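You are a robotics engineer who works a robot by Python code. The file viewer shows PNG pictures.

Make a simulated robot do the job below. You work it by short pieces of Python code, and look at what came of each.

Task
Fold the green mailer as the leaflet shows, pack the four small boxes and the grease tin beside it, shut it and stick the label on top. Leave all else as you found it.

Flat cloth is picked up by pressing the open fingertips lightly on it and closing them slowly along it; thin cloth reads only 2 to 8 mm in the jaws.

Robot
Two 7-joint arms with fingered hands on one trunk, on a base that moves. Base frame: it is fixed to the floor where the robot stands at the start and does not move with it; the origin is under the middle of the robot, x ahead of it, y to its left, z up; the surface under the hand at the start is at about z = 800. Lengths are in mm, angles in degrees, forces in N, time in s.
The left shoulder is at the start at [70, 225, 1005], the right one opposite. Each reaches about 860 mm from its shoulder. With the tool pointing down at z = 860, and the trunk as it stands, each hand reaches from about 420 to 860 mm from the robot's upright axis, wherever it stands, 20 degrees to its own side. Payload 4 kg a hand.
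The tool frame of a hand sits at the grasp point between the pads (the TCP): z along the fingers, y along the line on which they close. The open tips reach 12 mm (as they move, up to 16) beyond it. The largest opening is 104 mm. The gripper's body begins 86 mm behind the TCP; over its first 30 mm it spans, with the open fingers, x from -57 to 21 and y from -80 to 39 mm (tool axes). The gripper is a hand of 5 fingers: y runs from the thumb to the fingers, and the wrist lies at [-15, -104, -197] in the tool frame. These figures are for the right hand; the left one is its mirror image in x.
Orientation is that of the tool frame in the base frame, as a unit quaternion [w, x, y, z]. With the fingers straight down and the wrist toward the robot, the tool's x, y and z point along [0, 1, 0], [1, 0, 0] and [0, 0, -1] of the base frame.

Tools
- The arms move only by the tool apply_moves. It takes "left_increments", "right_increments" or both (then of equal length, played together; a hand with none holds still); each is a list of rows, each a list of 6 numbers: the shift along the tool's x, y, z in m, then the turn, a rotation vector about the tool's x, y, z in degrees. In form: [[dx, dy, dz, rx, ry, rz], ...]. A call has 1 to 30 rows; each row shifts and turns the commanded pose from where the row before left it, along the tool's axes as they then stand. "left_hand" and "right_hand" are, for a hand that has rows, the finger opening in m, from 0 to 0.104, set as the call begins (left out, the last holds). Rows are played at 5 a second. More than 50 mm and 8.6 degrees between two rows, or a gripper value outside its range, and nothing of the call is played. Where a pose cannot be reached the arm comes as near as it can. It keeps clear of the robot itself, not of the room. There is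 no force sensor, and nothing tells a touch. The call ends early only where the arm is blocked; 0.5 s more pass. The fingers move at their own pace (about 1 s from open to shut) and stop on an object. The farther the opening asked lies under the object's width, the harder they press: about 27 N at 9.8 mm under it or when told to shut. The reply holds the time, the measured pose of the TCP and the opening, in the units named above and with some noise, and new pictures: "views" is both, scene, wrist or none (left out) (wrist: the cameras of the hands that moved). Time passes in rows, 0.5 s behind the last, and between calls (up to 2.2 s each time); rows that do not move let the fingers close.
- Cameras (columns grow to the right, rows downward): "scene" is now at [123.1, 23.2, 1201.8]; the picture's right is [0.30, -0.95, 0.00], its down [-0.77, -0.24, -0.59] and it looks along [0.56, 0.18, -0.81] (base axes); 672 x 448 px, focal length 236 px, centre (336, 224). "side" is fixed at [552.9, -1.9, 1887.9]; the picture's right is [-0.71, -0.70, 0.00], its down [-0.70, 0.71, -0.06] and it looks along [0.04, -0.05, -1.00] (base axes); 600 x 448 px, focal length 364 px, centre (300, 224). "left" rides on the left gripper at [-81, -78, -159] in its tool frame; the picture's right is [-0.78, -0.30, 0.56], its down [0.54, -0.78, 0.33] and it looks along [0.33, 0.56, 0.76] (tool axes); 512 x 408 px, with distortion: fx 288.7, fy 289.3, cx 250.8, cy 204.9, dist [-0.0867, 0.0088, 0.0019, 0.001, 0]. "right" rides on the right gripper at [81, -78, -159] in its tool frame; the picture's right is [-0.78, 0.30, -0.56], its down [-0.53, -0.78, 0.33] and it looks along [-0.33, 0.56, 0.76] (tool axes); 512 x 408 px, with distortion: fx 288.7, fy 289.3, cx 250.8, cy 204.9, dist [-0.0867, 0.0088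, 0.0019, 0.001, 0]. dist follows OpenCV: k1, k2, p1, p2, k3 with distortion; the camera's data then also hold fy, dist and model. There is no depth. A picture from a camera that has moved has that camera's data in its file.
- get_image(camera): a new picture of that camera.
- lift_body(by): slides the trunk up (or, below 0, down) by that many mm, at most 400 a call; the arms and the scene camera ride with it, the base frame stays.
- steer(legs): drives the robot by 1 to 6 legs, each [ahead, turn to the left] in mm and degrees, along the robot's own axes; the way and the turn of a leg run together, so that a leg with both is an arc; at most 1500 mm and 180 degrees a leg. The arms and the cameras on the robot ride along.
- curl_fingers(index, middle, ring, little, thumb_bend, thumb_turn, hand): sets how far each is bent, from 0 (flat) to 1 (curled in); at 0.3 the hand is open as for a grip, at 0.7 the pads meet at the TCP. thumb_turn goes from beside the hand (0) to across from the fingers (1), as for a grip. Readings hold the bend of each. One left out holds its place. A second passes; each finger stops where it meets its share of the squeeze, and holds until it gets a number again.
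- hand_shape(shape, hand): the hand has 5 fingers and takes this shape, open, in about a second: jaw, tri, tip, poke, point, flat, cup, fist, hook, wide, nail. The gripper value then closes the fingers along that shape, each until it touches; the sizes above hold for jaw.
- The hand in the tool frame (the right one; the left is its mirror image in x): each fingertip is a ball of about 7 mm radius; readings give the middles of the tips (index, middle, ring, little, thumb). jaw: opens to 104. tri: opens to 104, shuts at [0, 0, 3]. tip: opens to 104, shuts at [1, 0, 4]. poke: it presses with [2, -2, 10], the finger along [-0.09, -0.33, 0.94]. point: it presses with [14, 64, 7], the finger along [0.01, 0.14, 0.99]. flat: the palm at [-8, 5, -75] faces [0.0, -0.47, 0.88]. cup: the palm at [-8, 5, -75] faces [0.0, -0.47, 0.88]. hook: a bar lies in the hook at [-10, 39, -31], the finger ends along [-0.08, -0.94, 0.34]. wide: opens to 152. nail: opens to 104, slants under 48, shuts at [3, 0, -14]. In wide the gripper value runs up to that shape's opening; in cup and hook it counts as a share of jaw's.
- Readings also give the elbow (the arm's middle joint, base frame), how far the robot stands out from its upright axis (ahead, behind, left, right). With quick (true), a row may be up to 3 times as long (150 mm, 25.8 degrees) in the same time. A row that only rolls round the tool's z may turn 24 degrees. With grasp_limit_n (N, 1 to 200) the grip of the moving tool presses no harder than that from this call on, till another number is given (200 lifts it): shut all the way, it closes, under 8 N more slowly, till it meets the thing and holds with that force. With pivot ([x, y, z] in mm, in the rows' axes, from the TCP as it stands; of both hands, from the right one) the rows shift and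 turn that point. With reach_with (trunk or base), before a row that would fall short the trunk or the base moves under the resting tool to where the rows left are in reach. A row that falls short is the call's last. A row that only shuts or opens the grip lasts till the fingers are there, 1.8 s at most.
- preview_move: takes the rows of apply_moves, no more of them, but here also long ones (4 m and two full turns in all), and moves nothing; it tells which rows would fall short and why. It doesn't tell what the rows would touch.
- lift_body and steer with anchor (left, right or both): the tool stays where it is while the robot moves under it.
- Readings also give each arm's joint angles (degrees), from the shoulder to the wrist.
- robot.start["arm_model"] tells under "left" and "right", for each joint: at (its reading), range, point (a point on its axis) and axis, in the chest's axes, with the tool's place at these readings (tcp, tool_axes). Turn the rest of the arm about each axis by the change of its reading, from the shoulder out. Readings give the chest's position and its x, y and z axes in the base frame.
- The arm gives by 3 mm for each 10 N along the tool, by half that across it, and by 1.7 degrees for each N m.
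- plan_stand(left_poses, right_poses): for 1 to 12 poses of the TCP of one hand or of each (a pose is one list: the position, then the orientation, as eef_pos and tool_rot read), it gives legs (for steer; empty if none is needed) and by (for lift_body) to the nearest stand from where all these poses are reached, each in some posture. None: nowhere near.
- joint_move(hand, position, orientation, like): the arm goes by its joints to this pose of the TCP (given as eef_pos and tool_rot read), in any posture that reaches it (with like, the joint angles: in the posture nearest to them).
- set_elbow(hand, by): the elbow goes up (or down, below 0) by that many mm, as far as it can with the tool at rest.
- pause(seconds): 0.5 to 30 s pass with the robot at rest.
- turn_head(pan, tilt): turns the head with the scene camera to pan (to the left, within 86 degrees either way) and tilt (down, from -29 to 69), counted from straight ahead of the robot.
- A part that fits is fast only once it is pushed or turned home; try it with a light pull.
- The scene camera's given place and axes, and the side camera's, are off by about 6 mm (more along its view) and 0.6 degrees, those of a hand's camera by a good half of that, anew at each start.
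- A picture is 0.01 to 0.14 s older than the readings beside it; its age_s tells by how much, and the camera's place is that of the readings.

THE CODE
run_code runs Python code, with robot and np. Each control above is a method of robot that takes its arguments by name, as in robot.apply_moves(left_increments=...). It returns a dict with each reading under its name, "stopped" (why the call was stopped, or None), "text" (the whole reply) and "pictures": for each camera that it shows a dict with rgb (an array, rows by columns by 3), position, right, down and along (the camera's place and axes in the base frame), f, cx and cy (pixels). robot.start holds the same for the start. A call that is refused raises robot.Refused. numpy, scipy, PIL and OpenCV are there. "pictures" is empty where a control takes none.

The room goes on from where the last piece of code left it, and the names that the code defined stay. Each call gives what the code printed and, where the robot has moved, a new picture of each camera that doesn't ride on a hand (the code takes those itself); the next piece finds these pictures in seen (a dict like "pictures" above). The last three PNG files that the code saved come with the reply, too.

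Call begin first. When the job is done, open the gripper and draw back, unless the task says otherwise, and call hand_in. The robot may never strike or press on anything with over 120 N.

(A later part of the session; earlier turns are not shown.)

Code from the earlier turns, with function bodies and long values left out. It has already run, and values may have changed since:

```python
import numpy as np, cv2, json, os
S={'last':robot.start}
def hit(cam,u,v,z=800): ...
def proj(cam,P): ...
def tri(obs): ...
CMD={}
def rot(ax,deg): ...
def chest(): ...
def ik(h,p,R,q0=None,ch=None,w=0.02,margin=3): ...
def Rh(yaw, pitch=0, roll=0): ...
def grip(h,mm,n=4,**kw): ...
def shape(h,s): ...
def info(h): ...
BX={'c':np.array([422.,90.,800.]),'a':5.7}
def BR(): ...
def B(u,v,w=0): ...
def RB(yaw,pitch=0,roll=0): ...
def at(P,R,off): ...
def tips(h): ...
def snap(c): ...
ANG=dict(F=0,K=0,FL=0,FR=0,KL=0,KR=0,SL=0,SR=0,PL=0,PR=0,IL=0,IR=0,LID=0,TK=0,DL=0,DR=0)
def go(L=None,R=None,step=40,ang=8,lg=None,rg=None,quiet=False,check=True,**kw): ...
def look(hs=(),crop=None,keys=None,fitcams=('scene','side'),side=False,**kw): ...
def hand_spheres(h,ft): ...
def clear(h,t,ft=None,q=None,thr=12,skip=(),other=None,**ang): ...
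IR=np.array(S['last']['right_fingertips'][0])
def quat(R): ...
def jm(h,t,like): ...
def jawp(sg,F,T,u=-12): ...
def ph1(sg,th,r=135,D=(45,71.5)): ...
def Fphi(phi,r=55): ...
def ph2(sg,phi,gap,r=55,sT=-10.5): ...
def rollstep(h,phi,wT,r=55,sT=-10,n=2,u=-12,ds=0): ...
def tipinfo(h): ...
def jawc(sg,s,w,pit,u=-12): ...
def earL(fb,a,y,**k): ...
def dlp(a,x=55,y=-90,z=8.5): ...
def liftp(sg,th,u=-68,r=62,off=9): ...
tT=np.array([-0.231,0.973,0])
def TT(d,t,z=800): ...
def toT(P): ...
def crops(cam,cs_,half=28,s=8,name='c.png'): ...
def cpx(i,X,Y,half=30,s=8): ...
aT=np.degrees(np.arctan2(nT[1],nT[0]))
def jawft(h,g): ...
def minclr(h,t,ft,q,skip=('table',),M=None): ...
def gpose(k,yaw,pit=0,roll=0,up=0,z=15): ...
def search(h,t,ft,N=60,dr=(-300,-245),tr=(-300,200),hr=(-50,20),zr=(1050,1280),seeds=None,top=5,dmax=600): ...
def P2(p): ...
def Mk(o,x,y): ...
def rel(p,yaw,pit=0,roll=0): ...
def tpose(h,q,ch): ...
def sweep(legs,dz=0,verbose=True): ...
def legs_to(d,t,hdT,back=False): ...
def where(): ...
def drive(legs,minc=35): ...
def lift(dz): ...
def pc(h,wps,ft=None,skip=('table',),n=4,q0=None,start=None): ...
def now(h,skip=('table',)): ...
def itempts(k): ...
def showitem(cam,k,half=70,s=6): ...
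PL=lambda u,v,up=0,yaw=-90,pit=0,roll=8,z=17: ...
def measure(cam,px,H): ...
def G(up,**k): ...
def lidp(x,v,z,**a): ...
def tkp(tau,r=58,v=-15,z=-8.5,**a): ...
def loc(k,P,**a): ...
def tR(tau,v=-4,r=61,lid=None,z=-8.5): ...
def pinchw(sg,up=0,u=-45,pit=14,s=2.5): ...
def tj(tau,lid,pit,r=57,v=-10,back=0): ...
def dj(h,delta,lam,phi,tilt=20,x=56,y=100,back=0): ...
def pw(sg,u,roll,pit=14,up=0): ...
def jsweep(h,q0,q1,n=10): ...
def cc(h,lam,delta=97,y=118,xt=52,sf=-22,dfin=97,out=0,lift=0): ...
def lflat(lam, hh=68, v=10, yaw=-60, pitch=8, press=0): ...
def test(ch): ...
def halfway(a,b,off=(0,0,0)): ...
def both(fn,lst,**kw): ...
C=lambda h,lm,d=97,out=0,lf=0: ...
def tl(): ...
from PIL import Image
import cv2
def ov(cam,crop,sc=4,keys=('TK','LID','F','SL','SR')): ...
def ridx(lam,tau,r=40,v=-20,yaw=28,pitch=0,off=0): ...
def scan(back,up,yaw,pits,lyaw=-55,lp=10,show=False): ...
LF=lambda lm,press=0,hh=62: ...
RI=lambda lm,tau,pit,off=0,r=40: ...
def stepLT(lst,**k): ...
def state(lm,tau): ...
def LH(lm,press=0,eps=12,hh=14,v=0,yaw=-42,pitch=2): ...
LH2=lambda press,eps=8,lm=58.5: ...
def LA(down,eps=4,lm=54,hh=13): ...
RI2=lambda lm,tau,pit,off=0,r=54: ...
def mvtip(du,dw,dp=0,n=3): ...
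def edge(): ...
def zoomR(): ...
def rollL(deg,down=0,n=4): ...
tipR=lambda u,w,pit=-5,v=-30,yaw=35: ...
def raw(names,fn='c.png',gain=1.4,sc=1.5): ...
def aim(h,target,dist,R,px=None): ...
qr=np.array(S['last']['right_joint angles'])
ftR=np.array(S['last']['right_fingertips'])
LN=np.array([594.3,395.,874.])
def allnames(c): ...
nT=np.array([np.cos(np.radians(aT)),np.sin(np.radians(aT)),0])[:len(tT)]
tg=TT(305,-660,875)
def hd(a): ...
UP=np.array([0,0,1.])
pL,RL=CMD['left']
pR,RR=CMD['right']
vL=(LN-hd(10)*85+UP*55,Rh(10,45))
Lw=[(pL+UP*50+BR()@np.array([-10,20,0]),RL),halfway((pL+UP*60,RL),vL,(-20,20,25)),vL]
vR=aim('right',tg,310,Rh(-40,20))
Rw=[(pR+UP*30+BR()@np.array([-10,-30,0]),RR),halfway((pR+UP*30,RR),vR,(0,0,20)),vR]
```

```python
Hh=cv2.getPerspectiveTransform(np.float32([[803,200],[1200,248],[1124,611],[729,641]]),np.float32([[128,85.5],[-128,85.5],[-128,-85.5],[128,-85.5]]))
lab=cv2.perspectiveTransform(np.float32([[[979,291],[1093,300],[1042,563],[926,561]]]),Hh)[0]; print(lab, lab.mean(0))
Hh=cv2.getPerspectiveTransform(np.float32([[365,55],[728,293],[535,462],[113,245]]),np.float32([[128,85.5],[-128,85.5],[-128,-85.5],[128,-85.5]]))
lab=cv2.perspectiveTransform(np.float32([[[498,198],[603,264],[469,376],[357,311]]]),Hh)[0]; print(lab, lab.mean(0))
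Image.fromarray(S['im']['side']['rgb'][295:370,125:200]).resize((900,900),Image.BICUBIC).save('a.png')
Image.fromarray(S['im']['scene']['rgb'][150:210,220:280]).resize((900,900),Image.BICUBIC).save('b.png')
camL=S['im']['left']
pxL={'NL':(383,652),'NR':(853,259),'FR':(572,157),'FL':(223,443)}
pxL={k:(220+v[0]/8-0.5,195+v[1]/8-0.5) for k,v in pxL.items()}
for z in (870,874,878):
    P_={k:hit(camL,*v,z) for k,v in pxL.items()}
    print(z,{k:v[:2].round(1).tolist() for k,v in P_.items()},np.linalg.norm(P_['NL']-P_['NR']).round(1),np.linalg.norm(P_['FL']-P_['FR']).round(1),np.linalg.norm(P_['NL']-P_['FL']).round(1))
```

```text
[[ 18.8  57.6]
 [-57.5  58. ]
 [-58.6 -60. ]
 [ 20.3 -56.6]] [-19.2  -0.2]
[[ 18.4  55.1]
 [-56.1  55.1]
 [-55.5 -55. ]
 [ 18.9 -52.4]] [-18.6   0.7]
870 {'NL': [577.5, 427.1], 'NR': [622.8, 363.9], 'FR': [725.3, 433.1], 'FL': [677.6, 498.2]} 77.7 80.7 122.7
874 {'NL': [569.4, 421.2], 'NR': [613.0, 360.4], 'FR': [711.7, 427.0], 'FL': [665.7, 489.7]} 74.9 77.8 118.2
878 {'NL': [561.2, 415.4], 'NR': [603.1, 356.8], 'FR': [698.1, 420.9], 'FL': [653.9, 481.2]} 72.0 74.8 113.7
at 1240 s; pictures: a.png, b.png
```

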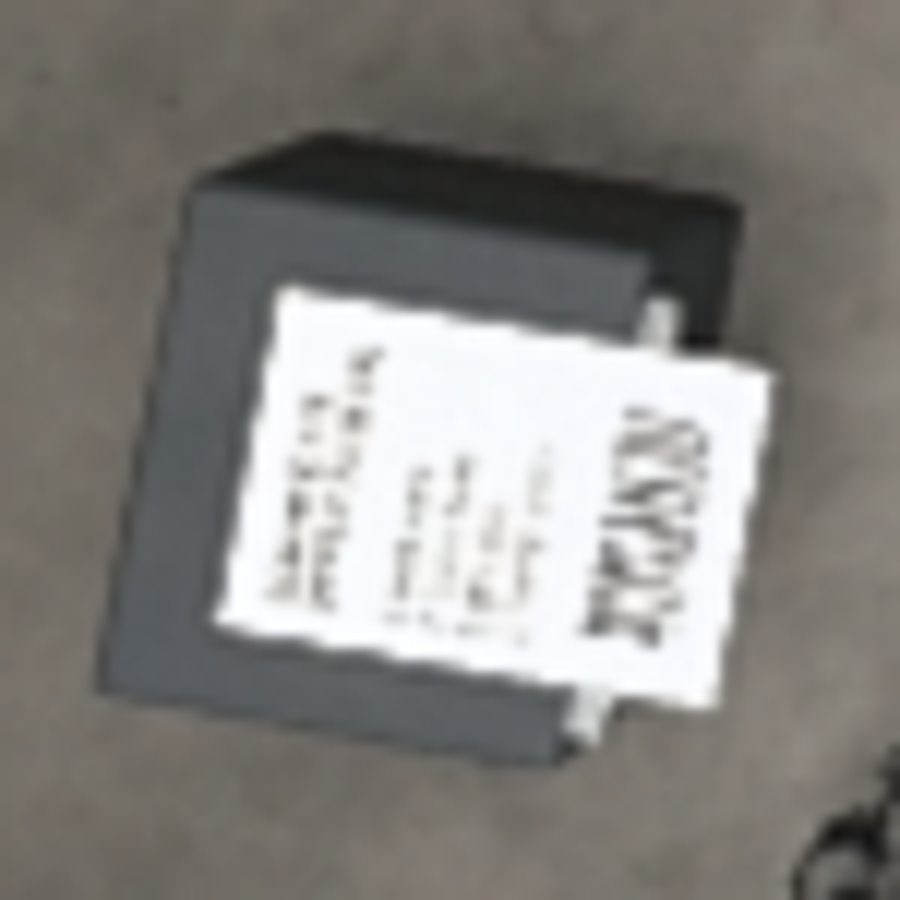

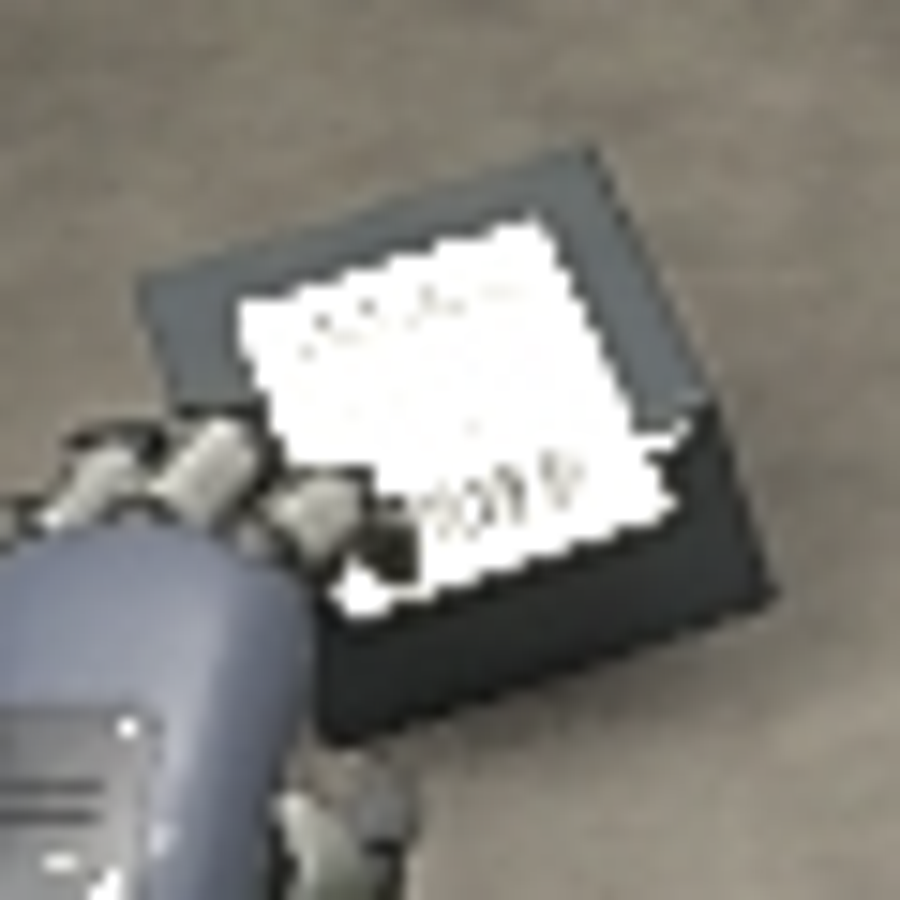

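```python
pxS={k:(125+v[0]/12-0.5,295+v[1]/12-0.5) for k,v in {'NR':(778,373),'NL':(718,712),'FL':(214,622),'FR':(279,283)}.items()}
pxC={k:(220+v[0]/15-0.5,150+v[1]/15-0.5) for k,v in {'FL':(238,300),'FR':(538,215),'NR':(678,515),'NL':(350,620)}.items()}
for k in pxL:
    print(k,tri([(camL,*pxL[k]),(S['im']['side'],*pxS[k]),(S['im']['scene'],*pxC[k])]), hit(S['im']['side'],*pxS[k],873), hit(S['im']['scene'],*pxC[k],873))
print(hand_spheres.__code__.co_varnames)
P_=hand_spheres('left',jawft('left',4)) 
print(P_)
```

```text
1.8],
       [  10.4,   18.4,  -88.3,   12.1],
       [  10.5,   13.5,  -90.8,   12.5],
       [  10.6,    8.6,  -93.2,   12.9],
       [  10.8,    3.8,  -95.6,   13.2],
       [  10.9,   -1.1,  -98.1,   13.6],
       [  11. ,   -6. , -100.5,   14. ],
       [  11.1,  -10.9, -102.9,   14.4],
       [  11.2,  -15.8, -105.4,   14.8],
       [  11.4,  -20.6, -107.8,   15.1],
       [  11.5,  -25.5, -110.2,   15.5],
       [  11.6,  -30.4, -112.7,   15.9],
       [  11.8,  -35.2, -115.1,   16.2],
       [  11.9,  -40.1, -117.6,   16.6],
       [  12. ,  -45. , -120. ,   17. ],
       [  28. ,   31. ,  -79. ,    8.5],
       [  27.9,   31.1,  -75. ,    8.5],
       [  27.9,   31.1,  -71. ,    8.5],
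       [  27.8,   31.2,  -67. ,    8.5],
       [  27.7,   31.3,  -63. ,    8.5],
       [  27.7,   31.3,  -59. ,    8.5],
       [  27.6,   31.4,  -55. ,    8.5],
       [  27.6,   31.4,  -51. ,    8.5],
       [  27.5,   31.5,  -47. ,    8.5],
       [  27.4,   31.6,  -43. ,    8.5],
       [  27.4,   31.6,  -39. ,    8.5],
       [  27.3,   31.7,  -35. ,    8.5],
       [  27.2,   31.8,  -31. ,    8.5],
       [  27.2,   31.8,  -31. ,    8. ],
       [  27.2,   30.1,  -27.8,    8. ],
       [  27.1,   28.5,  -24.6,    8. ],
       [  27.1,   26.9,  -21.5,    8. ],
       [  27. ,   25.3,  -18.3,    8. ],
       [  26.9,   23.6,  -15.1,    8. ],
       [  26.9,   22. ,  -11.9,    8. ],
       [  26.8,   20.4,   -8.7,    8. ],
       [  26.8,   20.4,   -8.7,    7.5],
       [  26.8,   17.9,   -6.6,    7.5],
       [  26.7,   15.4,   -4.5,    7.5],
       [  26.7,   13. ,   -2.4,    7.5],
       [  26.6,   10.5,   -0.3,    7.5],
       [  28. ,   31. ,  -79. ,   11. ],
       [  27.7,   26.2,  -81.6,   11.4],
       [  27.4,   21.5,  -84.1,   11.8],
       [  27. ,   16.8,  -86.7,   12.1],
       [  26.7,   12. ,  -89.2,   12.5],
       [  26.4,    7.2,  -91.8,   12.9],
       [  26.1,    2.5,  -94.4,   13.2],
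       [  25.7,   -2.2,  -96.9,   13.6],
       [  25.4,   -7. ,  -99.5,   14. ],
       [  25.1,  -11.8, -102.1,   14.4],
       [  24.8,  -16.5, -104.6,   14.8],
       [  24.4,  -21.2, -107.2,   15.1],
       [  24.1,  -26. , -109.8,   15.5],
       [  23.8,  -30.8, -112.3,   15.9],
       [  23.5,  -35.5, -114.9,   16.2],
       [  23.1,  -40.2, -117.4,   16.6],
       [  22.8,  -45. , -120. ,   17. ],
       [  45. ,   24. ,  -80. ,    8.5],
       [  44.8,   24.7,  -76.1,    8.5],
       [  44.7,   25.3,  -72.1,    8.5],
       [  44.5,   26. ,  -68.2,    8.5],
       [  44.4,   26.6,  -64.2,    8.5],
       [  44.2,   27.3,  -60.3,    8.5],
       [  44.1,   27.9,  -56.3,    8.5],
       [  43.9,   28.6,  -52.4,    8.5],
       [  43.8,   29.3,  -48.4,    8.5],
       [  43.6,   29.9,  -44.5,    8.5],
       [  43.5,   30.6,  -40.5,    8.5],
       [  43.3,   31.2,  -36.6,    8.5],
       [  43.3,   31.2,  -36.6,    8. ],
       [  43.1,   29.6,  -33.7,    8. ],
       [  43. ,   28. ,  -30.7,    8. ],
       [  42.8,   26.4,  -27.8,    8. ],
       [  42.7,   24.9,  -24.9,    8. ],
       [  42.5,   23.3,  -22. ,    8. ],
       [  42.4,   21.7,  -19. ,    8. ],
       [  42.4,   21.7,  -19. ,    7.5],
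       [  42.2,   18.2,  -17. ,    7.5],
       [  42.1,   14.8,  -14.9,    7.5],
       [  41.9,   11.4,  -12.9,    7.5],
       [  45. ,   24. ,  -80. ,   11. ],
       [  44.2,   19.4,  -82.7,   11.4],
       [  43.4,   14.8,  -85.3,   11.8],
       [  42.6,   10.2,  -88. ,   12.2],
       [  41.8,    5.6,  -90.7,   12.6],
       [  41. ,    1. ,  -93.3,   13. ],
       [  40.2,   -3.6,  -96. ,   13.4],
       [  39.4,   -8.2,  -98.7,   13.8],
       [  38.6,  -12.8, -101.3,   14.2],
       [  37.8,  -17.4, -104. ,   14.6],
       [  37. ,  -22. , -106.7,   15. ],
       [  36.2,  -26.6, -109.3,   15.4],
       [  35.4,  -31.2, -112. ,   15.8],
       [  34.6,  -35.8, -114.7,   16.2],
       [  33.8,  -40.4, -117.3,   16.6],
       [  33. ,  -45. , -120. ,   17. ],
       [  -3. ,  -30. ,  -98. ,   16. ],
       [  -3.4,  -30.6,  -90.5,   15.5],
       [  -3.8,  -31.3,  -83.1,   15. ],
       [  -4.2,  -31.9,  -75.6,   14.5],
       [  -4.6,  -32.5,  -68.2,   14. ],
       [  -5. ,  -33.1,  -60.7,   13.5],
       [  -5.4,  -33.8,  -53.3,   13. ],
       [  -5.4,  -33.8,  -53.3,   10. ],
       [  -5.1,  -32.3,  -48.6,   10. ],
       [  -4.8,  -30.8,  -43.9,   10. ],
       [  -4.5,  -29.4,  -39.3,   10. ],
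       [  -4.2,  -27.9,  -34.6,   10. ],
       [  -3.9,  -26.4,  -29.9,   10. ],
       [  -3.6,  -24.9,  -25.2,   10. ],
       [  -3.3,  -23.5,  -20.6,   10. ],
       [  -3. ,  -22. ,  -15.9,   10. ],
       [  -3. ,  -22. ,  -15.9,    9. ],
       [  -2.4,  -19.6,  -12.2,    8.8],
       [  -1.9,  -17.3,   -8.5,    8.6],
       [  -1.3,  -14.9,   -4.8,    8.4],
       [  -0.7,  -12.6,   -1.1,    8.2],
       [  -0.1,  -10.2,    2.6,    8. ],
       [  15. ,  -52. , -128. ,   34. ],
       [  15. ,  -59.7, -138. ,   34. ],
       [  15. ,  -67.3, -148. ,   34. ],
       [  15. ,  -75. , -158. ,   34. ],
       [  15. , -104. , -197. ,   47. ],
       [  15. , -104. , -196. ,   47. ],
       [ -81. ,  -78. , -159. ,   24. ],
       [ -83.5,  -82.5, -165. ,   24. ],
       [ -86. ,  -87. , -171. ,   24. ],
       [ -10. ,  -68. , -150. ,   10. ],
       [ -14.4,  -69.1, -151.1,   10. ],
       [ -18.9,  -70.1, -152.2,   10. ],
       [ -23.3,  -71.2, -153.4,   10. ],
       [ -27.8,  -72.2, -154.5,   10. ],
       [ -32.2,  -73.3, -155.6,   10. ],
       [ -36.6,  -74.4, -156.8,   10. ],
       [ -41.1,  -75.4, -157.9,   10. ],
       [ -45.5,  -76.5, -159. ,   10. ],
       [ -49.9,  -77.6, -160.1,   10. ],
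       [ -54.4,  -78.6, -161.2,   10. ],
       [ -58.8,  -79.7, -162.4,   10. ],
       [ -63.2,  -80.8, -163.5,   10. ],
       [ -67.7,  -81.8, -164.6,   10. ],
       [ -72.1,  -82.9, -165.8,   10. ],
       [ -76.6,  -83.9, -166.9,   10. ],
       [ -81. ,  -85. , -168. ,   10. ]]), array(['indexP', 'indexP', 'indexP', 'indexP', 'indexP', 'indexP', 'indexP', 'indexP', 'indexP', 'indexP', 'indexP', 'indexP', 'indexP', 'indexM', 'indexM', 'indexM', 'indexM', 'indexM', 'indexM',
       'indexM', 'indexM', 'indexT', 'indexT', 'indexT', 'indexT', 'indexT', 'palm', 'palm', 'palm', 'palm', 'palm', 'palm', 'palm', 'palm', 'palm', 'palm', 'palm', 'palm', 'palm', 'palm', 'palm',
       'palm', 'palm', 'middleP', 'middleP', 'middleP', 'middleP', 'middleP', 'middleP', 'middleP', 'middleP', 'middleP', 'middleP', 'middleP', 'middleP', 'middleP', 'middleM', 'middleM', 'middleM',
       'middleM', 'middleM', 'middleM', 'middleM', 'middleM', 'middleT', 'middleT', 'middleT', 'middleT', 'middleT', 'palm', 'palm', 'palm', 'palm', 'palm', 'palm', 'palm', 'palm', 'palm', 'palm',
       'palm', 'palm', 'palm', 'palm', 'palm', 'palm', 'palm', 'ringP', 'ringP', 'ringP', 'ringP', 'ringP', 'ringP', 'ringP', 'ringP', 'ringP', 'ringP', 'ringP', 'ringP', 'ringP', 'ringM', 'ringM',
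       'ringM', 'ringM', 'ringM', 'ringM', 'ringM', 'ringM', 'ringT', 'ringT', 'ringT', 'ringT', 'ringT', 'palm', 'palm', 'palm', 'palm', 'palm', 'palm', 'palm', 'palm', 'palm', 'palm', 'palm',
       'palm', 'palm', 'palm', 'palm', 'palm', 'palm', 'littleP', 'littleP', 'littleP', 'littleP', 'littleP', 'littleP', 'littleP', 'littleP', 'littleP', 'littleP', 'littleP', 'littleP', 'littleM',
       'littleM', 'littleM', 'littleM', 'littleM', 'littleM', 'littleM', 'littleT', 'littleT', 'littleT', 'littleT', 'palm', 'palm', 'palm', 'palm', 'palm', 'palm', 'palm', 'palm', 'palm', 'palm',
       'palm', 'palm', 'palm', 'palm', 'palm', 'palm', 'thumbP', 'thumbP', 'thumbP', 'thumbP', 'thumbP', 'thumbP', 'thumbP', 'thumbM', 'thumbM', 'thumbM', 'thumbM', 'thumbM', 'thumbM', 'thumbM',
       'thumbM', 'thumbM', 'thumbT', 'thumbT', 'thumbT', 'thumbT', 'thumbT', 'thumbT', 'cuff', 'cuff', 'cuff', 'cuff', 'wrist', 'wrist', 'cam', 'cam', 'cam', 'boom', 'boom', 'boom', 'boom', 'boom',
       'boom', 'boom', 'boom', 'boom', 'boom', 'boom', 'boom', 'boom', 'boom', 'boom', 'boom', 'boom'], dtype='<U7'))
at 1240 s; pictures: none, as the robot has not moved
```

```python
for k in pxL:
    print(k,tri([(camL,*pxL[k]),(S['im']['side'],*pxS[k]),(S['im']['scene'],*pxC[k])]), hit(S['im']['side'],*pxS[k],873), hit(S['im']['scene'],*pxC[k],873))
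ANG.update(LID=89.5,TK=90)
look(hs=(),keys=('x','y','a'))
LN=np.array([594.5,394.,872.5]); LA_=35.0
def lg(yaw,pit,inn=12,back=0,up=0,side=0):
    R=Rh(yaw,pit); P=LN+hd(LA_)*inn+hd(LA_+90)*side+UP*up-hd(yaw)*back
    return (P-R[:,2]*3.5,R)
ql=np.array(S['last']['left_joint angles'])
for yaw,pit in ((10,60),(15,60),(20,55),(20,50),(25,50),(15,66)):
    for g,bk in ((2,0),(30,0),(30,45)):
        t=lg(yaw,pit,back=bk); q,e,_=ik('left',t[0],t[1],ql)
        print(yaw,pit,g,bk,q.round(),round(e,1),clear('left',t,jawft('left',g),q,thr=40,other=None,skip=('prTop',))[:200])
```

```text
NL (array([572.3, 426. , 872.6]), [2.3, 1.8, 0.5]) [571.6 427.6 873. ] [571.7 426.2 873. ]
NR (array([616.8, 362.9, 872.4]), [1.1, 1.8, 0.9]) [616.6 364.6 873. ] [615.7 361.6 873. ]
FR (array([712.9, 429.7, 873.8]), [2.0, 1.1, 1.0]) [713.  431.1 873. ] [713.2 431.  873. ]
FL (array([669.2, 493.2, 873.8]), [1.4, 1.4, 1.1]) [668.3 494.7 873. ] [671.5 494.3 873. ]
fit {'x': 494.2, 'y': 94.9, 'a': 9.8}
10 60 2 0 [ 20.   5.   6.  54. -14.  23.  16.] 0.0 table:wrist+35,forearm+37 prFront:ringT+1,ringM+4,littleT+4
10 60 30 0 [ 20.   5.   6.  54. -14.  23.  16.] 0.0 table:wrist+35,forearm+37 prFront:ringT-3,middleT-1,littleT+4
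10 60 30 45 [ 11.   5.   7.  66. -16.  20.  19.] 0.0 table:wrist+35,forearm+37 prFront:ringT+36,littleT+40,middleT+40
15 60 2 0 [ 21.  -0.  13.  55. -15.  23.  10.] 0.0 FL:cam+30 SL:cam+27 PL:cam+27 IL:cam+34 LID:cam+37 DL:cam+37 table:wrist+35,forearm+37 prFront:ringT+3,ringM+6,middleT+6
15 60 30 0 [ 21.  -0.  13.  55. -15.  23.  10.] 0.0 FL:cam+30 SL:cam+27 PL:cam+27 IL:cam+34 LID:cam+37 DL:cam+37 table:wrist+35,forearm+37 prFront:ringT-2,middleT+0,littleT+6
15 60 30 45 [ 12.  -2.  12.  67. -17.  19.  12.] 0.0 F:cam+28 FL:cam+26 SL:cam+23 PL:cam+23 IL:cam+30 LID:cam+32 TK:cam+38 DL:cam+32 table:wrist+35,forearm+37 prFront:ringT+39
20 55 2 0 [ 21.  -6.  19.  60. -20.  14.   7.] 0.0 FL:cam+22 KL:cam+32 SL:cam+16,boom+35 PL:cam+16,boom+35 IL:cam+22 LID:cam+25 DL:cam+25 prFront:ringT+5,ringM+6,middleT+7
20 55 30 0 [ 21.  -6.  19.  60. -20.  14.   7.] 0.0 FL:cam+22 KL:cam+32 SL:cam+16,boom+35 PL:cam+16,boom+35 IL:cam+22 LID:cam+25 DL:cam+25 prFront:ringT-2,middleT-1,indexT+4
20 55 30 45 [ 16.  23. -31.  72. -86. -35. 118.] 0.0 F:cam+21,boom+40 FL:cam+13,boom+32 SL:cam+9,boom+28 PL:cam+9,boom+28 IL:cam+14,boom+34 LID:cam+18,boom+37 TK:cam+27 DL:cam+18,boom+37
20 50 2 0 [ 21.  -6.  18.  64. -27.   5.  15.] 0.0 FL:cam+33 SL:cam+26 PL:cam+26 IL:cam+31 LID:cam+34 DL:cam+34 prFront:ringT+4,ringM+4,middleT+6
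20 50 30 0 [ 21.  -6.  18.  64. -27.   5.  15.] 0.0 FL:cam+33 SL:cam+26 PL:cam+26 IL:cam+31 LID:cam+34 DL:cam+34 prFront:ringT-4,middleT-3,indexT+3
20 50 30 45 [ 12.  16. -18.  75. -79. -25. 100.] 0.0 F:cam+32 FL:cam+25 SL:cam+20,boom+38 PL:cam+20,boom+38 IL:cam+25 LID:cam+28 TK:cam+37 DL:cam+28 prFront:ringT+39
25 50 2 0 [ 23. -13.  27.  63. -28.   7.   6.] 0.0 FL:cam+29 KL:cam+29 SL:cam+16,boom+33 PL:cam+16,boom+33 IL:cam+20,boom+38 LID:cam+23 DL:cam+23 prFront:ringT+6,ringM+6,middleT+7
25 50 30 0 [ 23. -13.  27.  63. -28.   7.   6.] 0.0 FL:cam+29 KL:cam+29 SL:cam+16,boom+33 PL:cam+16,boom+33 IL:cam+20,boom+38 LID:cam+23 DL:cam+23 prFront:ringT-2,middleT-2,indexT+2
25 50 30 45 [ 14.  14. -20.  74. -77. -31.  98.] 0.0 F:cam+32 FL:cam+17,boom+33 SL:cam+11,boom+27 PL:cam+11,boom+27 IL:cam+13,boom+30 LID:cam+17,boom+34 TK:cam+33 DL:cam+17,boom+34
15 66 2 0 [ 23.   1.  12.  47. -10.  34.   5.] 0.0 FL:cam+29 KL:cam+37 SL:cam+27 PL:cam+31 IL:cam+34 LID:cam+39 DL:cam+36 table:wrist+12,forearm+14,cuff+36 prFront:ringT+4,middleT+7,ringM+8
15 66 30 0 [ 23.   1.  12.  47. -10.  34.   5.] 0.0 FL:cam+29 KL:cam+37 SL:cam+27 PL:cam+31 IL:cam+34 LID:cam+39 DL:cam+36 table:wrist+12,forearm+14,cuff+36 prFront:ringT+1,middleT+2,littleT+8
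15 66 30 45 [ 13.  -1.  13.  61. -12.  30.   8.] 0.0 F:cam+27 FL:cam+25 SL:cam+23 PL:cam+27 IL:cam+30 LID:cam+35 TK:cam+38 DL:cam+32 table:wrist+12,forearm+14,cuff+36
at 1240 s; pictures: a.png
```

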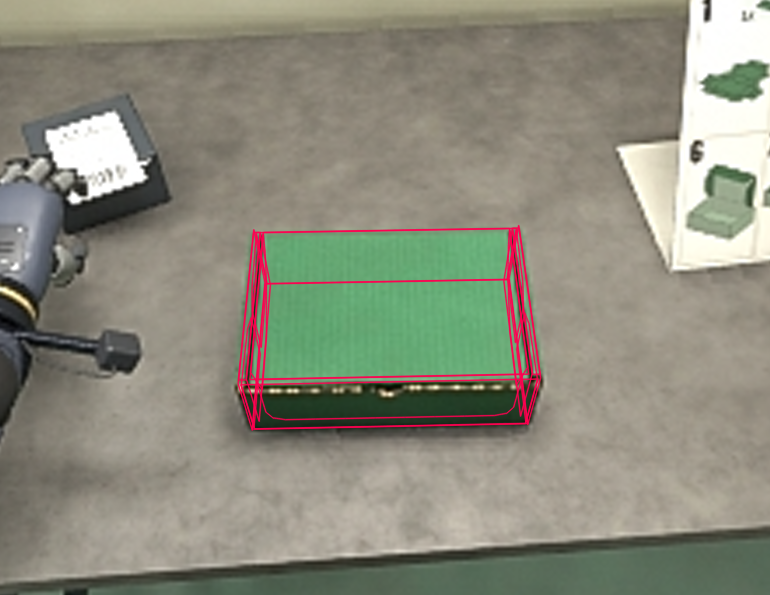

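```python
LN=np.array([594.5,394.4,872.5])
rW=at(B(-10,-210,190),RB(75,5),IR)
pc('right',[halfway(CMD['right'],rW,(-30,0,10)),rW],skip=())
go(R=[halfway(CMD['right'],rW,(-30,0,10)),rW],step=35,ang=9)
shape('left','tri'); grip('left',2,n=6,grasp_limit_n=200); info('left'); triS=np.array(S['last']['left_fingertips'])
grip('left',30,n=5); info('left'); triO=np.array(S['last']['left_fingertips'])
for yaw,pit in ((15,58),(18,55)):
    for ft_,bk in ((triS,0),(triO,0),(triO,40)):
        t=lg(yaw,pit,back=bk); q,e,_=ik('left',t[0],t[1],ql)
        print(yaw,pit,bk,[ ((t[0]+t[1]@f-LN)@np.c_[hd(LA_),hd(LA_+90),UP]).round().tolist() for f in ft_],clear('left',t,ft_,q,thr=25,other=None,skip=('prTop','prFront'))[:200])
```

```text
[ 136. -450.  936.] [ 29  79 -53 100  54 -21  21] IKerr 0.0 122 leaflet:indexT
[ 166. -323.  956.] [ 48  54 -49  77 105 -71 -69] IKerr 0.0 127 SR:indexT
Traceback (most recent call last):
  File "code274", line 4, in <module>
    go(R=[halfway(CMD['right'],rW,(-30,0,10)),rW],step=35,ang=9)
    ~~^^^^^^^^^^^^^^^^^^^^^^^^^^^^^^^^^^^^^^^^^^^^^^^^^^^^^^^^^^
Refused: row 1 steps farther than a row can; nothing moved
at 1240 s; pictures: scene, side
```

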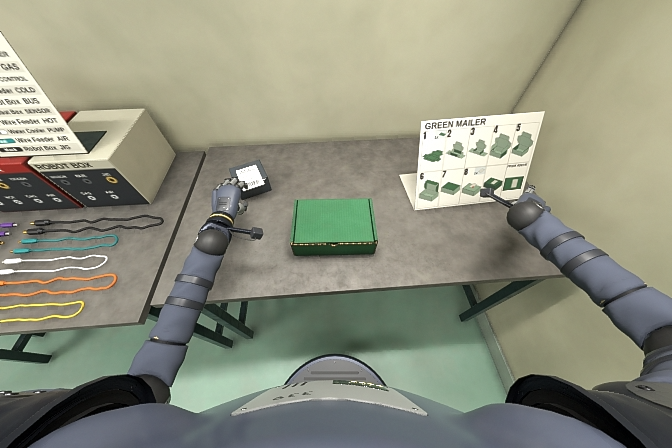

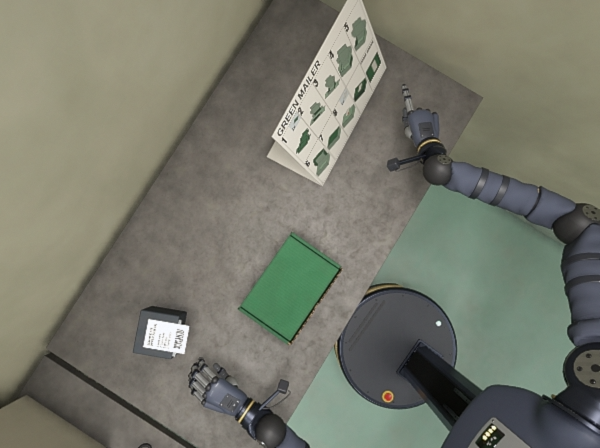

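```python
go(R=[halfway(CMD['right'],rW,(-30,0,10)),rW],step=35,ang=8)
shape('left','tri'); grip('left',2,n=6,grasp_limit_n=200); info('left'); triS=np.array(S['last']['left_fingertips'])
grip('left',30,n=5); info('left'); triO=np.array(S['last']['left_fingertips'])
for yaw,pit in ((15,58),(18,55)):
    for ft_,bk in ((triS,0),(triO,0),(triO,40)):
        t=lg(yaw,pit,back=bk); q,e,_=ik('left',t[0],t[1],ql)
        print(yaw,pit,bk,[ ((t[0]+t[1]@f-LN)@np.c_[hd(LA_),hd(LA_+90),UP]).round().tolist() for f in ft_],clear('left',t,ft_,q,thr=25,other=None,skip=('prTop','prFront'))[:200])
```

```text
right B [ -22.6 -304.3  158.7] err [-0.3 -0.8  2.4] 0.4 gap 45.7 q [ 52  56 -56  77 109 -68 -70]
tri 0.2 [0.71, 0.72, 1.0, 1.0, 0.73, 1.0] [[-7.5, 1.6, 2.5], [10.1, -1.1, 2.2], [24.5, -7.1, -63.3], [36.0, -6.7, -68.9], [0.3, -1.6, 1.6]]
tri 28.6 [0.59, 0.59, 0.95, 0.96, 0.59, 1.0] [[-8.7, 22.2, 3.8], [9.0, 22.2, 3.7], [23.8, -6.6, -55.5], [36.8, -8.3, -62.3], [-0.3, -22.3, 3.1]]
15 58 0 [[9.0, -7.0, 2.0], [14.0, 10.0, -0.0], [-36.0, 44.0, 29.0], [-37.0, 56.0, 33.0], [10.0, 1.0, -0.0]] 
15 58 0 [[20.0, -12.0, 19.0], [26.0, 4.0, 19.0], [-30.0, 41.0, 26.0], [-32.0, 55.0, 28.0], [0.0, 4.0, -19.0]] 
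15 58 40 [[-17.0, 1.0, 19.0], [-11.0, 18.0, 19.0], [-68.0, 54.0, 26.0], [-70.0, 69.0, 28.0], [-37.0, 18.0, -19.0]] SL:cam+25 PL:cam+25
18 55 0 [[10.0, -7.0, 2.0], [13.0, 10.0, -0.0], [-37.0, 41.0, 32.0], [-38.0, 53.0, 36.0], [10.0, 1.0, -0.0]] SL:cam+22 PL:cam+22
18 55 0 [[22.0, -12.0, 18.0], [27.0, 5.0, 18.0], [-31.0, 38.0, 28.0], [-33.0, 52.0, 31.0], [-1.0, 4.0, -18.0]] SL:cam+22 PL:cam+22
18 55 40 [[-16.0, -0.0, 18.0], [-11.0, 17.0, 18.0], [-69.0, 50.0, 28.0], [-72.0, 64.0, 31.0], [-39.0, 15.0, -18.0]] FL:cam+21 SL:cam+17 PL:cam+17 IL:cam+23
at 1251 s; pictures: scene, side
```

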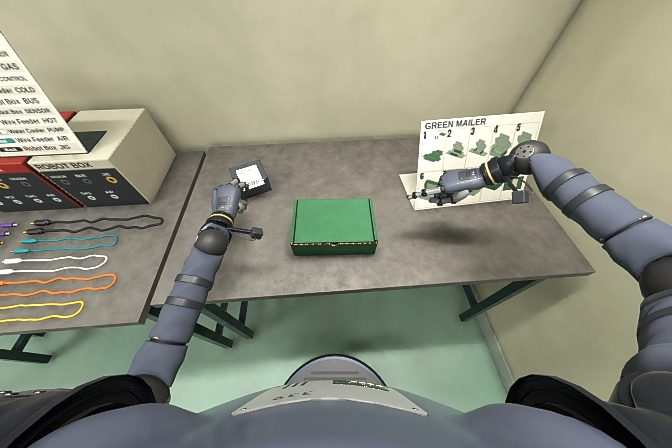

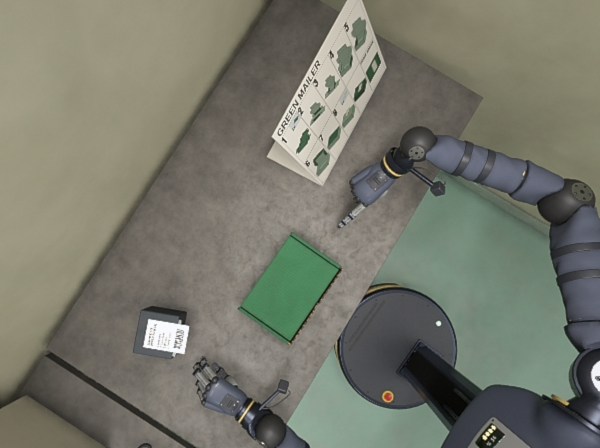

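```python
def Rl(head,tilt,off=-18): return rot((0,0,1),head)@rot((0,1,0),tilt)@rot((0,0,1),off)@Rh(0,90)
def lg2(inn=13,back=0,up=0,tilt=30):
    R=Rl(LA_,tilt); P=LN+hd(LA_)*inn+UP*up-hd(LA_-18)*back
    return (P-R[:,2]*2.5,R)
for ft_,bk in ((triS,0),(triO,0),(triO,40)):
    t=lg2(back=bk); q,e,_=ik('left',t[0],t[1],ql)
    print(bk,q.round(),[ ((t[0]+t[1]@f-LN)@np.c_[hd(LA_),hd(LA_+90),UP]).round().tolist() for f in ft_],clear('left',t,ft_,q,thr=45,other=None,skip=('prTop','prFront'))[:200])
wp=[lg2(back=60,up=25),lg2(back=40)]
pc('left',wp,skip=('prTop','prFront'))
go(L=wp,step=15,ang=6)
def lablook(fn='a.png',corners=None,crop=(150,120,450,408),sc=3):
    cam=S['im']['left']=snap('left')
    x0,y0,x1,y1=crop
    im=np.array(Image.fromarray(cam['rgb'][y0:y1,x0:x1]).resize(((x1-x0)*sc,(y1-y0)*sc),Image.BICUBIC))
    if corners is not None:
        P=[(np.array(proj(cam,c)).ravel()[:2]-[x0,y0]+0.5)*sc for c in corners]
        cv2.polylines(im,[np.array(P).round().astype(np.int32)],True,(255,0,60),1,cv2.LINE_AA)
    Image.fromarray(im).save(fn)
LC=np.array([[572.3,426,872.6],[616.8,362.9,872.4],[712.9,429.7,873.8],[669.2,493.2,873.8]])
lablook(corners=LC)
```

```text
0 [ 22.  -4.  18.  52. -10.  26.   8.] [[12.0, -7.0, 3.0], [15.0, 10.0, -2.0], [-38.0, 44.0, 21.0], [-40.0, 56.0, 23.0], [12.0, 1.0, -1.0]] FL:cam+22,boom+42 KL:cam+31 SL:cam+18,boom+37 PL:cam+18,boom+37 IL:cam+24,boom+44 LID:cam+27 DL:cam+27 table:wrist+28,forearm+30
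0 [ 22.  -4.  18.  52. -10.  26.   8.] [[23.0, -9.0, 20.0], [27.0, 8.0, 17.0], [-32.0, 41.0, 18.0], [-35.0, 55.0, 18.0], [2.0, -0.0, -20.0]] FL:cam+22,boom+42 KL:cam+31 SL:cam+18,boom+37 PL:cam+18,boom+37 IL:cam+24,boom+44 LID:cam+27 DL:cam+27 table:wrist+28,forearm+30,thumbM+44 prSide:indexT+42
40 [ 14.  -6.  17.  64. -12.  22.  11.] [[-15.0, 4.0, 20.0], [-11.0, 21.0, 17.0], [-70.0, 53.0, 18.0], [-73.0, 67.0, 18.0], [-36.0, 12.0, -20.0]] F:cam+25,boom+45 FL:cam+16,boom+35 SL:cam+13,boom+32 PL:cam+13,boom+32 IL:cam+19,boom+39 LID:cam+22,boom+42 TK:cam+33 DL:cam+22,boom+42 table:wrist+28,forearm+30,thumbM+44
[324. 247. 899.] [ 10 -10  20  75 -25  17  22] IKerr 0.0 24 PL:cam
[344. 249. 874.] [ 15  -9  23  64 -25  23  19] IKerr 0.0 14 PL:cam
left B [118.5 278.3  71.6] err [-1.  -0.1 -2.1] 0.3 gap 28.6 q [  17   20  -29   64 -104  -38  143]
at 1254 s; pictures: scene, side, a.png
```

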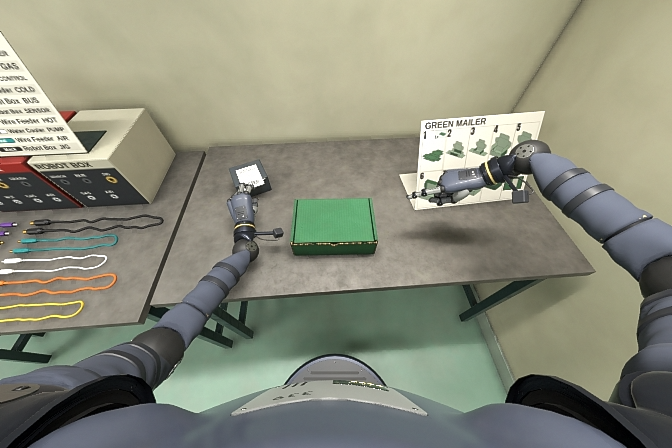

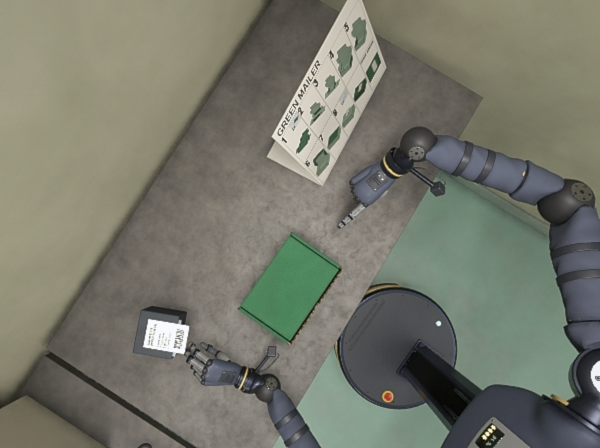

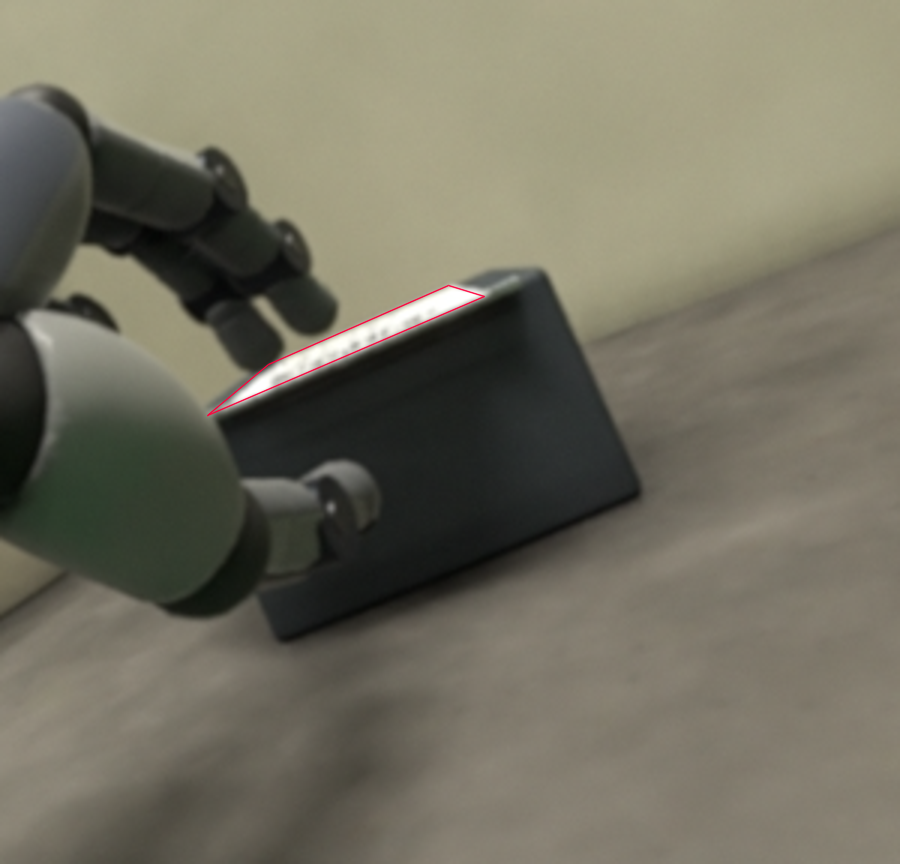

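```python
go(L=[lg2(inn=15,back=18,up=1),lg2(inn=15,up=1)],step=8)
print([ ((p-LN)@np.c_[hd(LA_),hd(LA_+90),UP]).round(1).tolist() for p in tips('left')])
grip('left',0,n=8,grasp_limit_n=6); info('left')
print([ ((p-LN)@np.c_[hd(LA_),hd(LA_+90),UP]).round(1).tolist() for p in tips('left')])
lablook(corners=LC)
S['im']['side']=snap('side'); Image.fromarray(S['im']['side']['rgb'][285:385,120:240]).resize((960,800),Image.BICUBIC).save('b.png')
```

```text
left B [160.4 283.5  73. ] err [-0.6 -0.9 -1.7] 0.3 gap 28.6 q [  25   18  -33   52 -107  -38  149]
[[24.0, -9.2, 19.2], [28.7, 7.6, 16.5], [-30.4, 40.2, 17.7], [-33.3, 54.7, 17.5], [3.2, -1.0, -20.2]]
tri 1.3 [0.67, 0.67, 1.0, 1.0, 0.71, 1.0] [[-9.3, 7.6, 4.8], [8.2, 12.3, 3.9], [25.6, -4.8, -64.5], [36.9, -5.7, -69.4], [0.1, -5.7, 1.8]]
[[16.2, -10.1, 9.4], [22.6, 6.8, 11.1], [-37.5, 44.7, 26.0], [-39.0, 57.0, 25.8], [9.7, -0.3, -2.2]]
at 1259 s; pictures: scene, side, a.png, b.png
```

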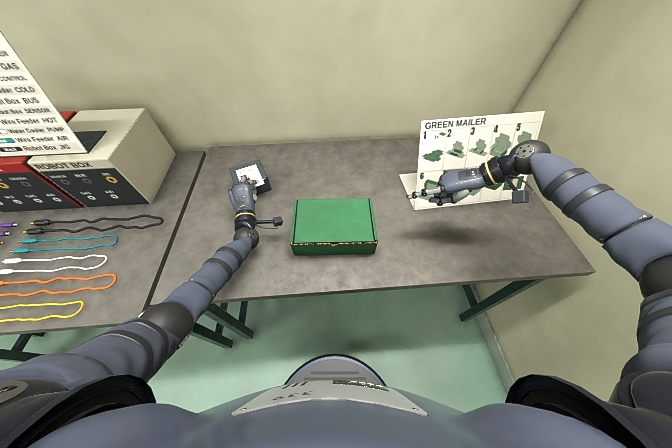

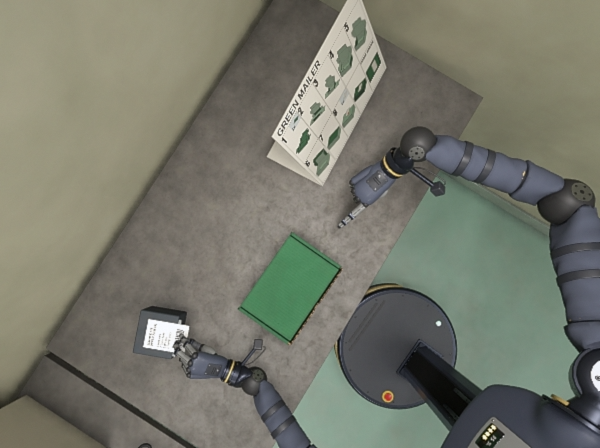

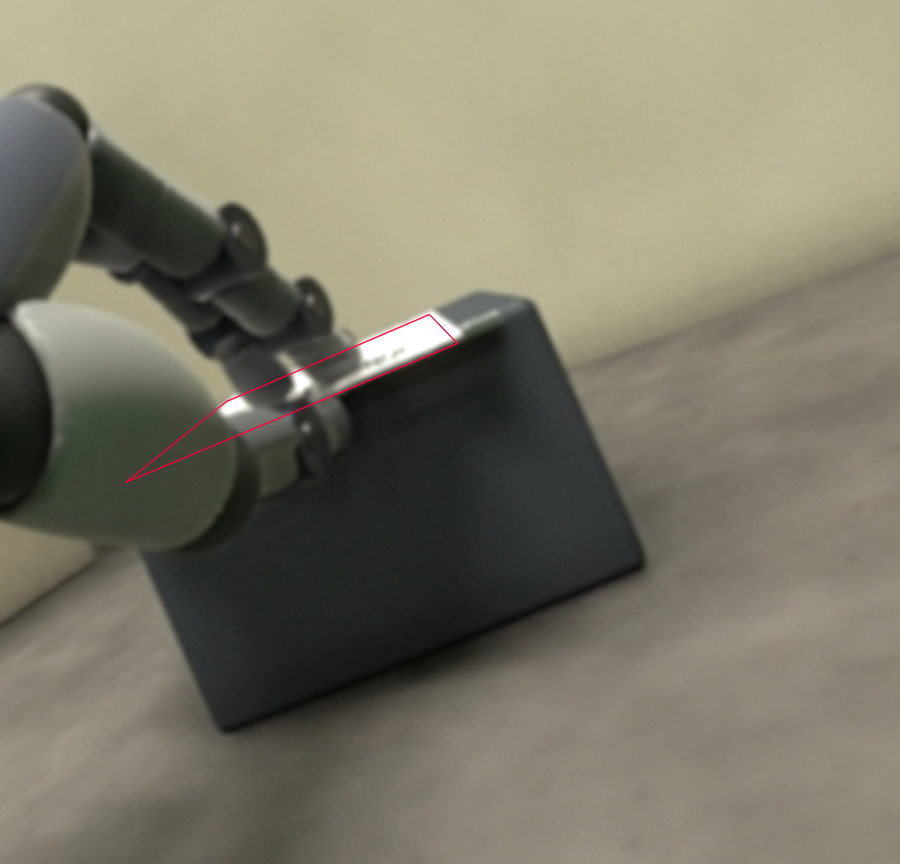

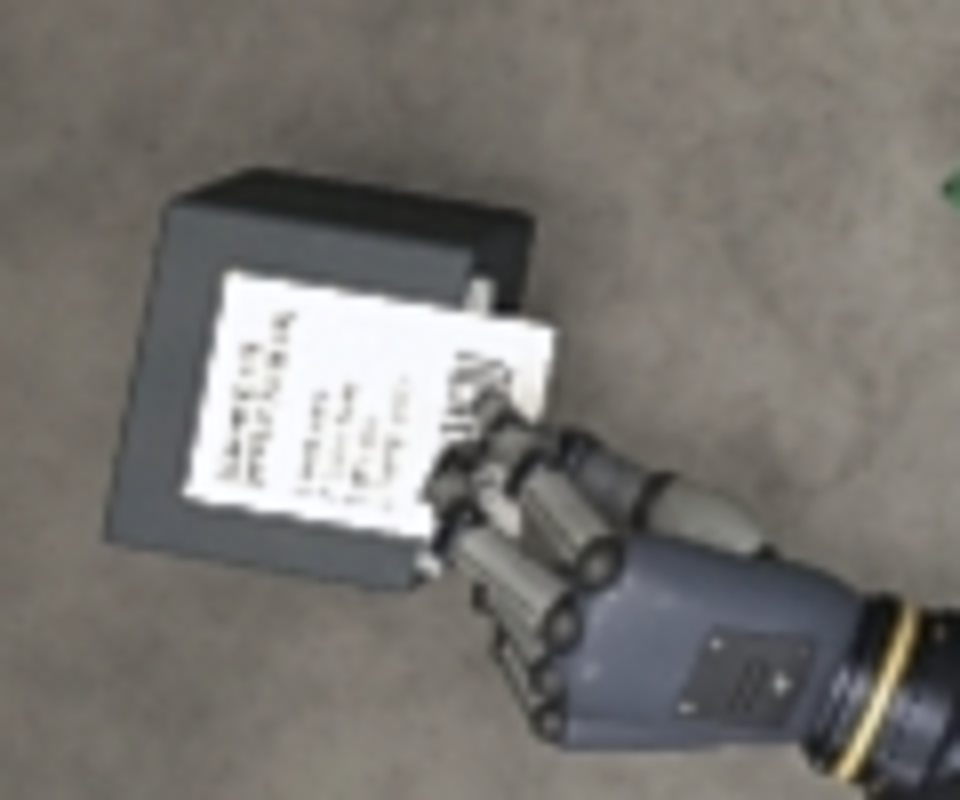

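```python
go(L=[lg2(inn=16,up=6),lg2(inn=18,up=15)],step=3)
info('left')
def sideshot(fn='b.png',crop=(120,285,240,385),sc=8):
    S['im']['side']=snap('side'); x0,y0,x1,y1=crop
    Image.fromarray(S['im']['side']['rgb'][y0:y1,x0:x1]).resize(((x1-x0)*sc,(y1-y0)*sc),Image.BICUBIC).save(fn)
lablook(corners=LC); sideshot()
```

```text
left B [162.1 282.9  88.3] err [-1.6 -2.7 -0.4] 0.3 gap 0.1 q [  24   19  -31   56 -105  -36  146]
tri 0.1 [0.69, 0.67, 1.0, 1.0, 0.7, 1.0] [[-9.0, 6.2, 4.5], [8.8, 11.3, 3.0], [24.7, -4.2, -63.2], [35.8, -6.0, -68.5], [-0.8, -5.7, 2.8]]
at 1260 s; pictures: scene, side, a.png, b.png
```

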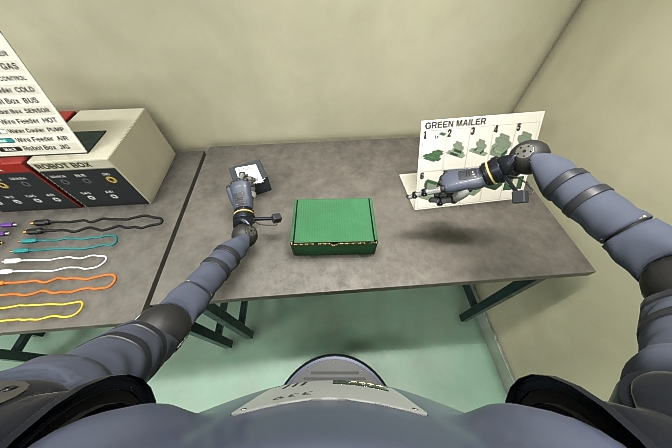

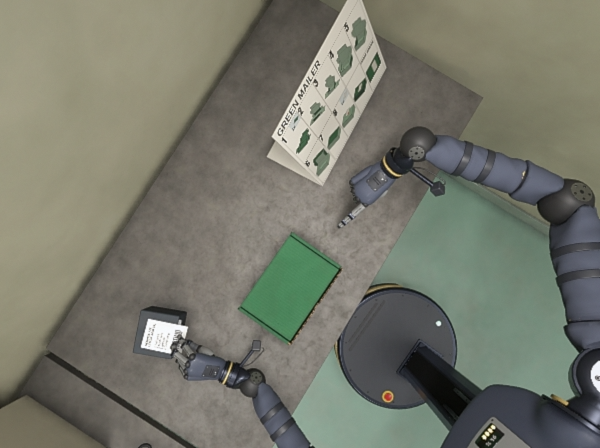

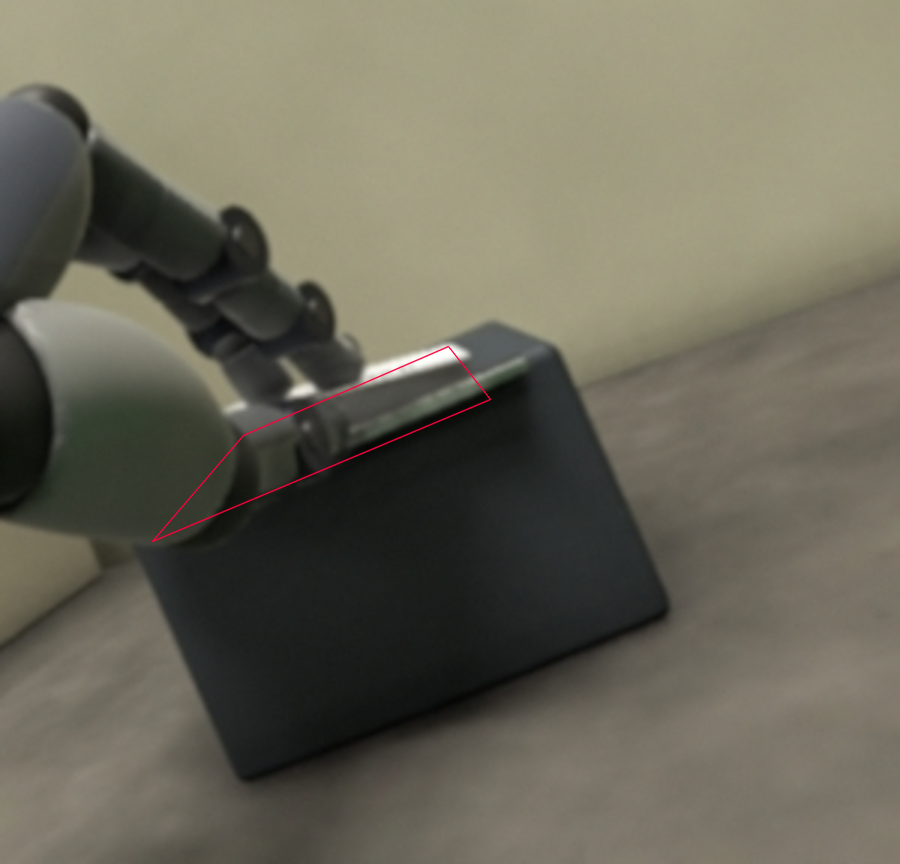

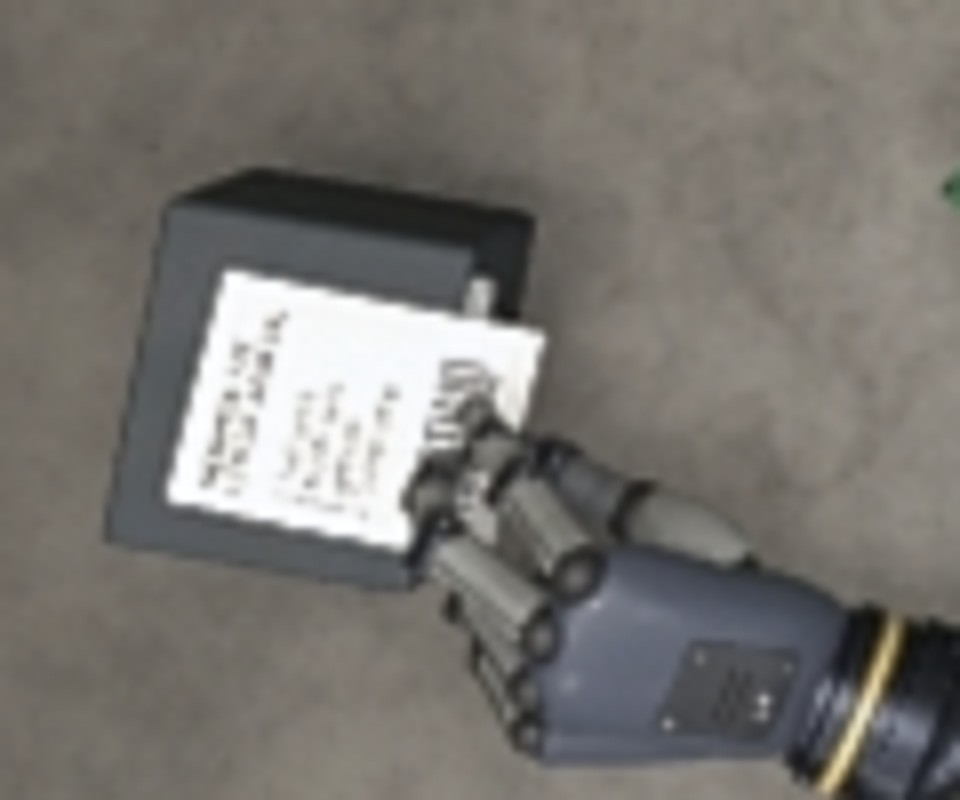

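```python
go(L=[lg2(inn=20,up=30),lg2(inn=22,up=60),lg2(inn=18,up=85)],step=6)
info('left')
lablook(); sideshot(crop=(100,285,220,385))
S['im']['scene']=snap('scene'); Image.fromarray(S['im']['scene']['rgb'][125:215,190:300]).resize((990,810),Image.BICUBIC).save('c.png')
```

```text
left B [164.4 283.9 157. ] err [ 0.7 -1.7 -1.7] 0.5 gap 0.0 q [ 20  18 -19  73 -92 -26 122]
tri 0.0 [0.69, 0.68, 1.0, 1.0, 0.7, 1.0] [[-8.5, 2.8, 4.0], [9.5, 9.6, 3.3], [24.9, -6.8, -62.3], [37.3, -7.1, -68.2], [-0.8, -5.7, 2.8]]
at 1263 s; pictures: scene, side, a.png, b.png, c.png
```

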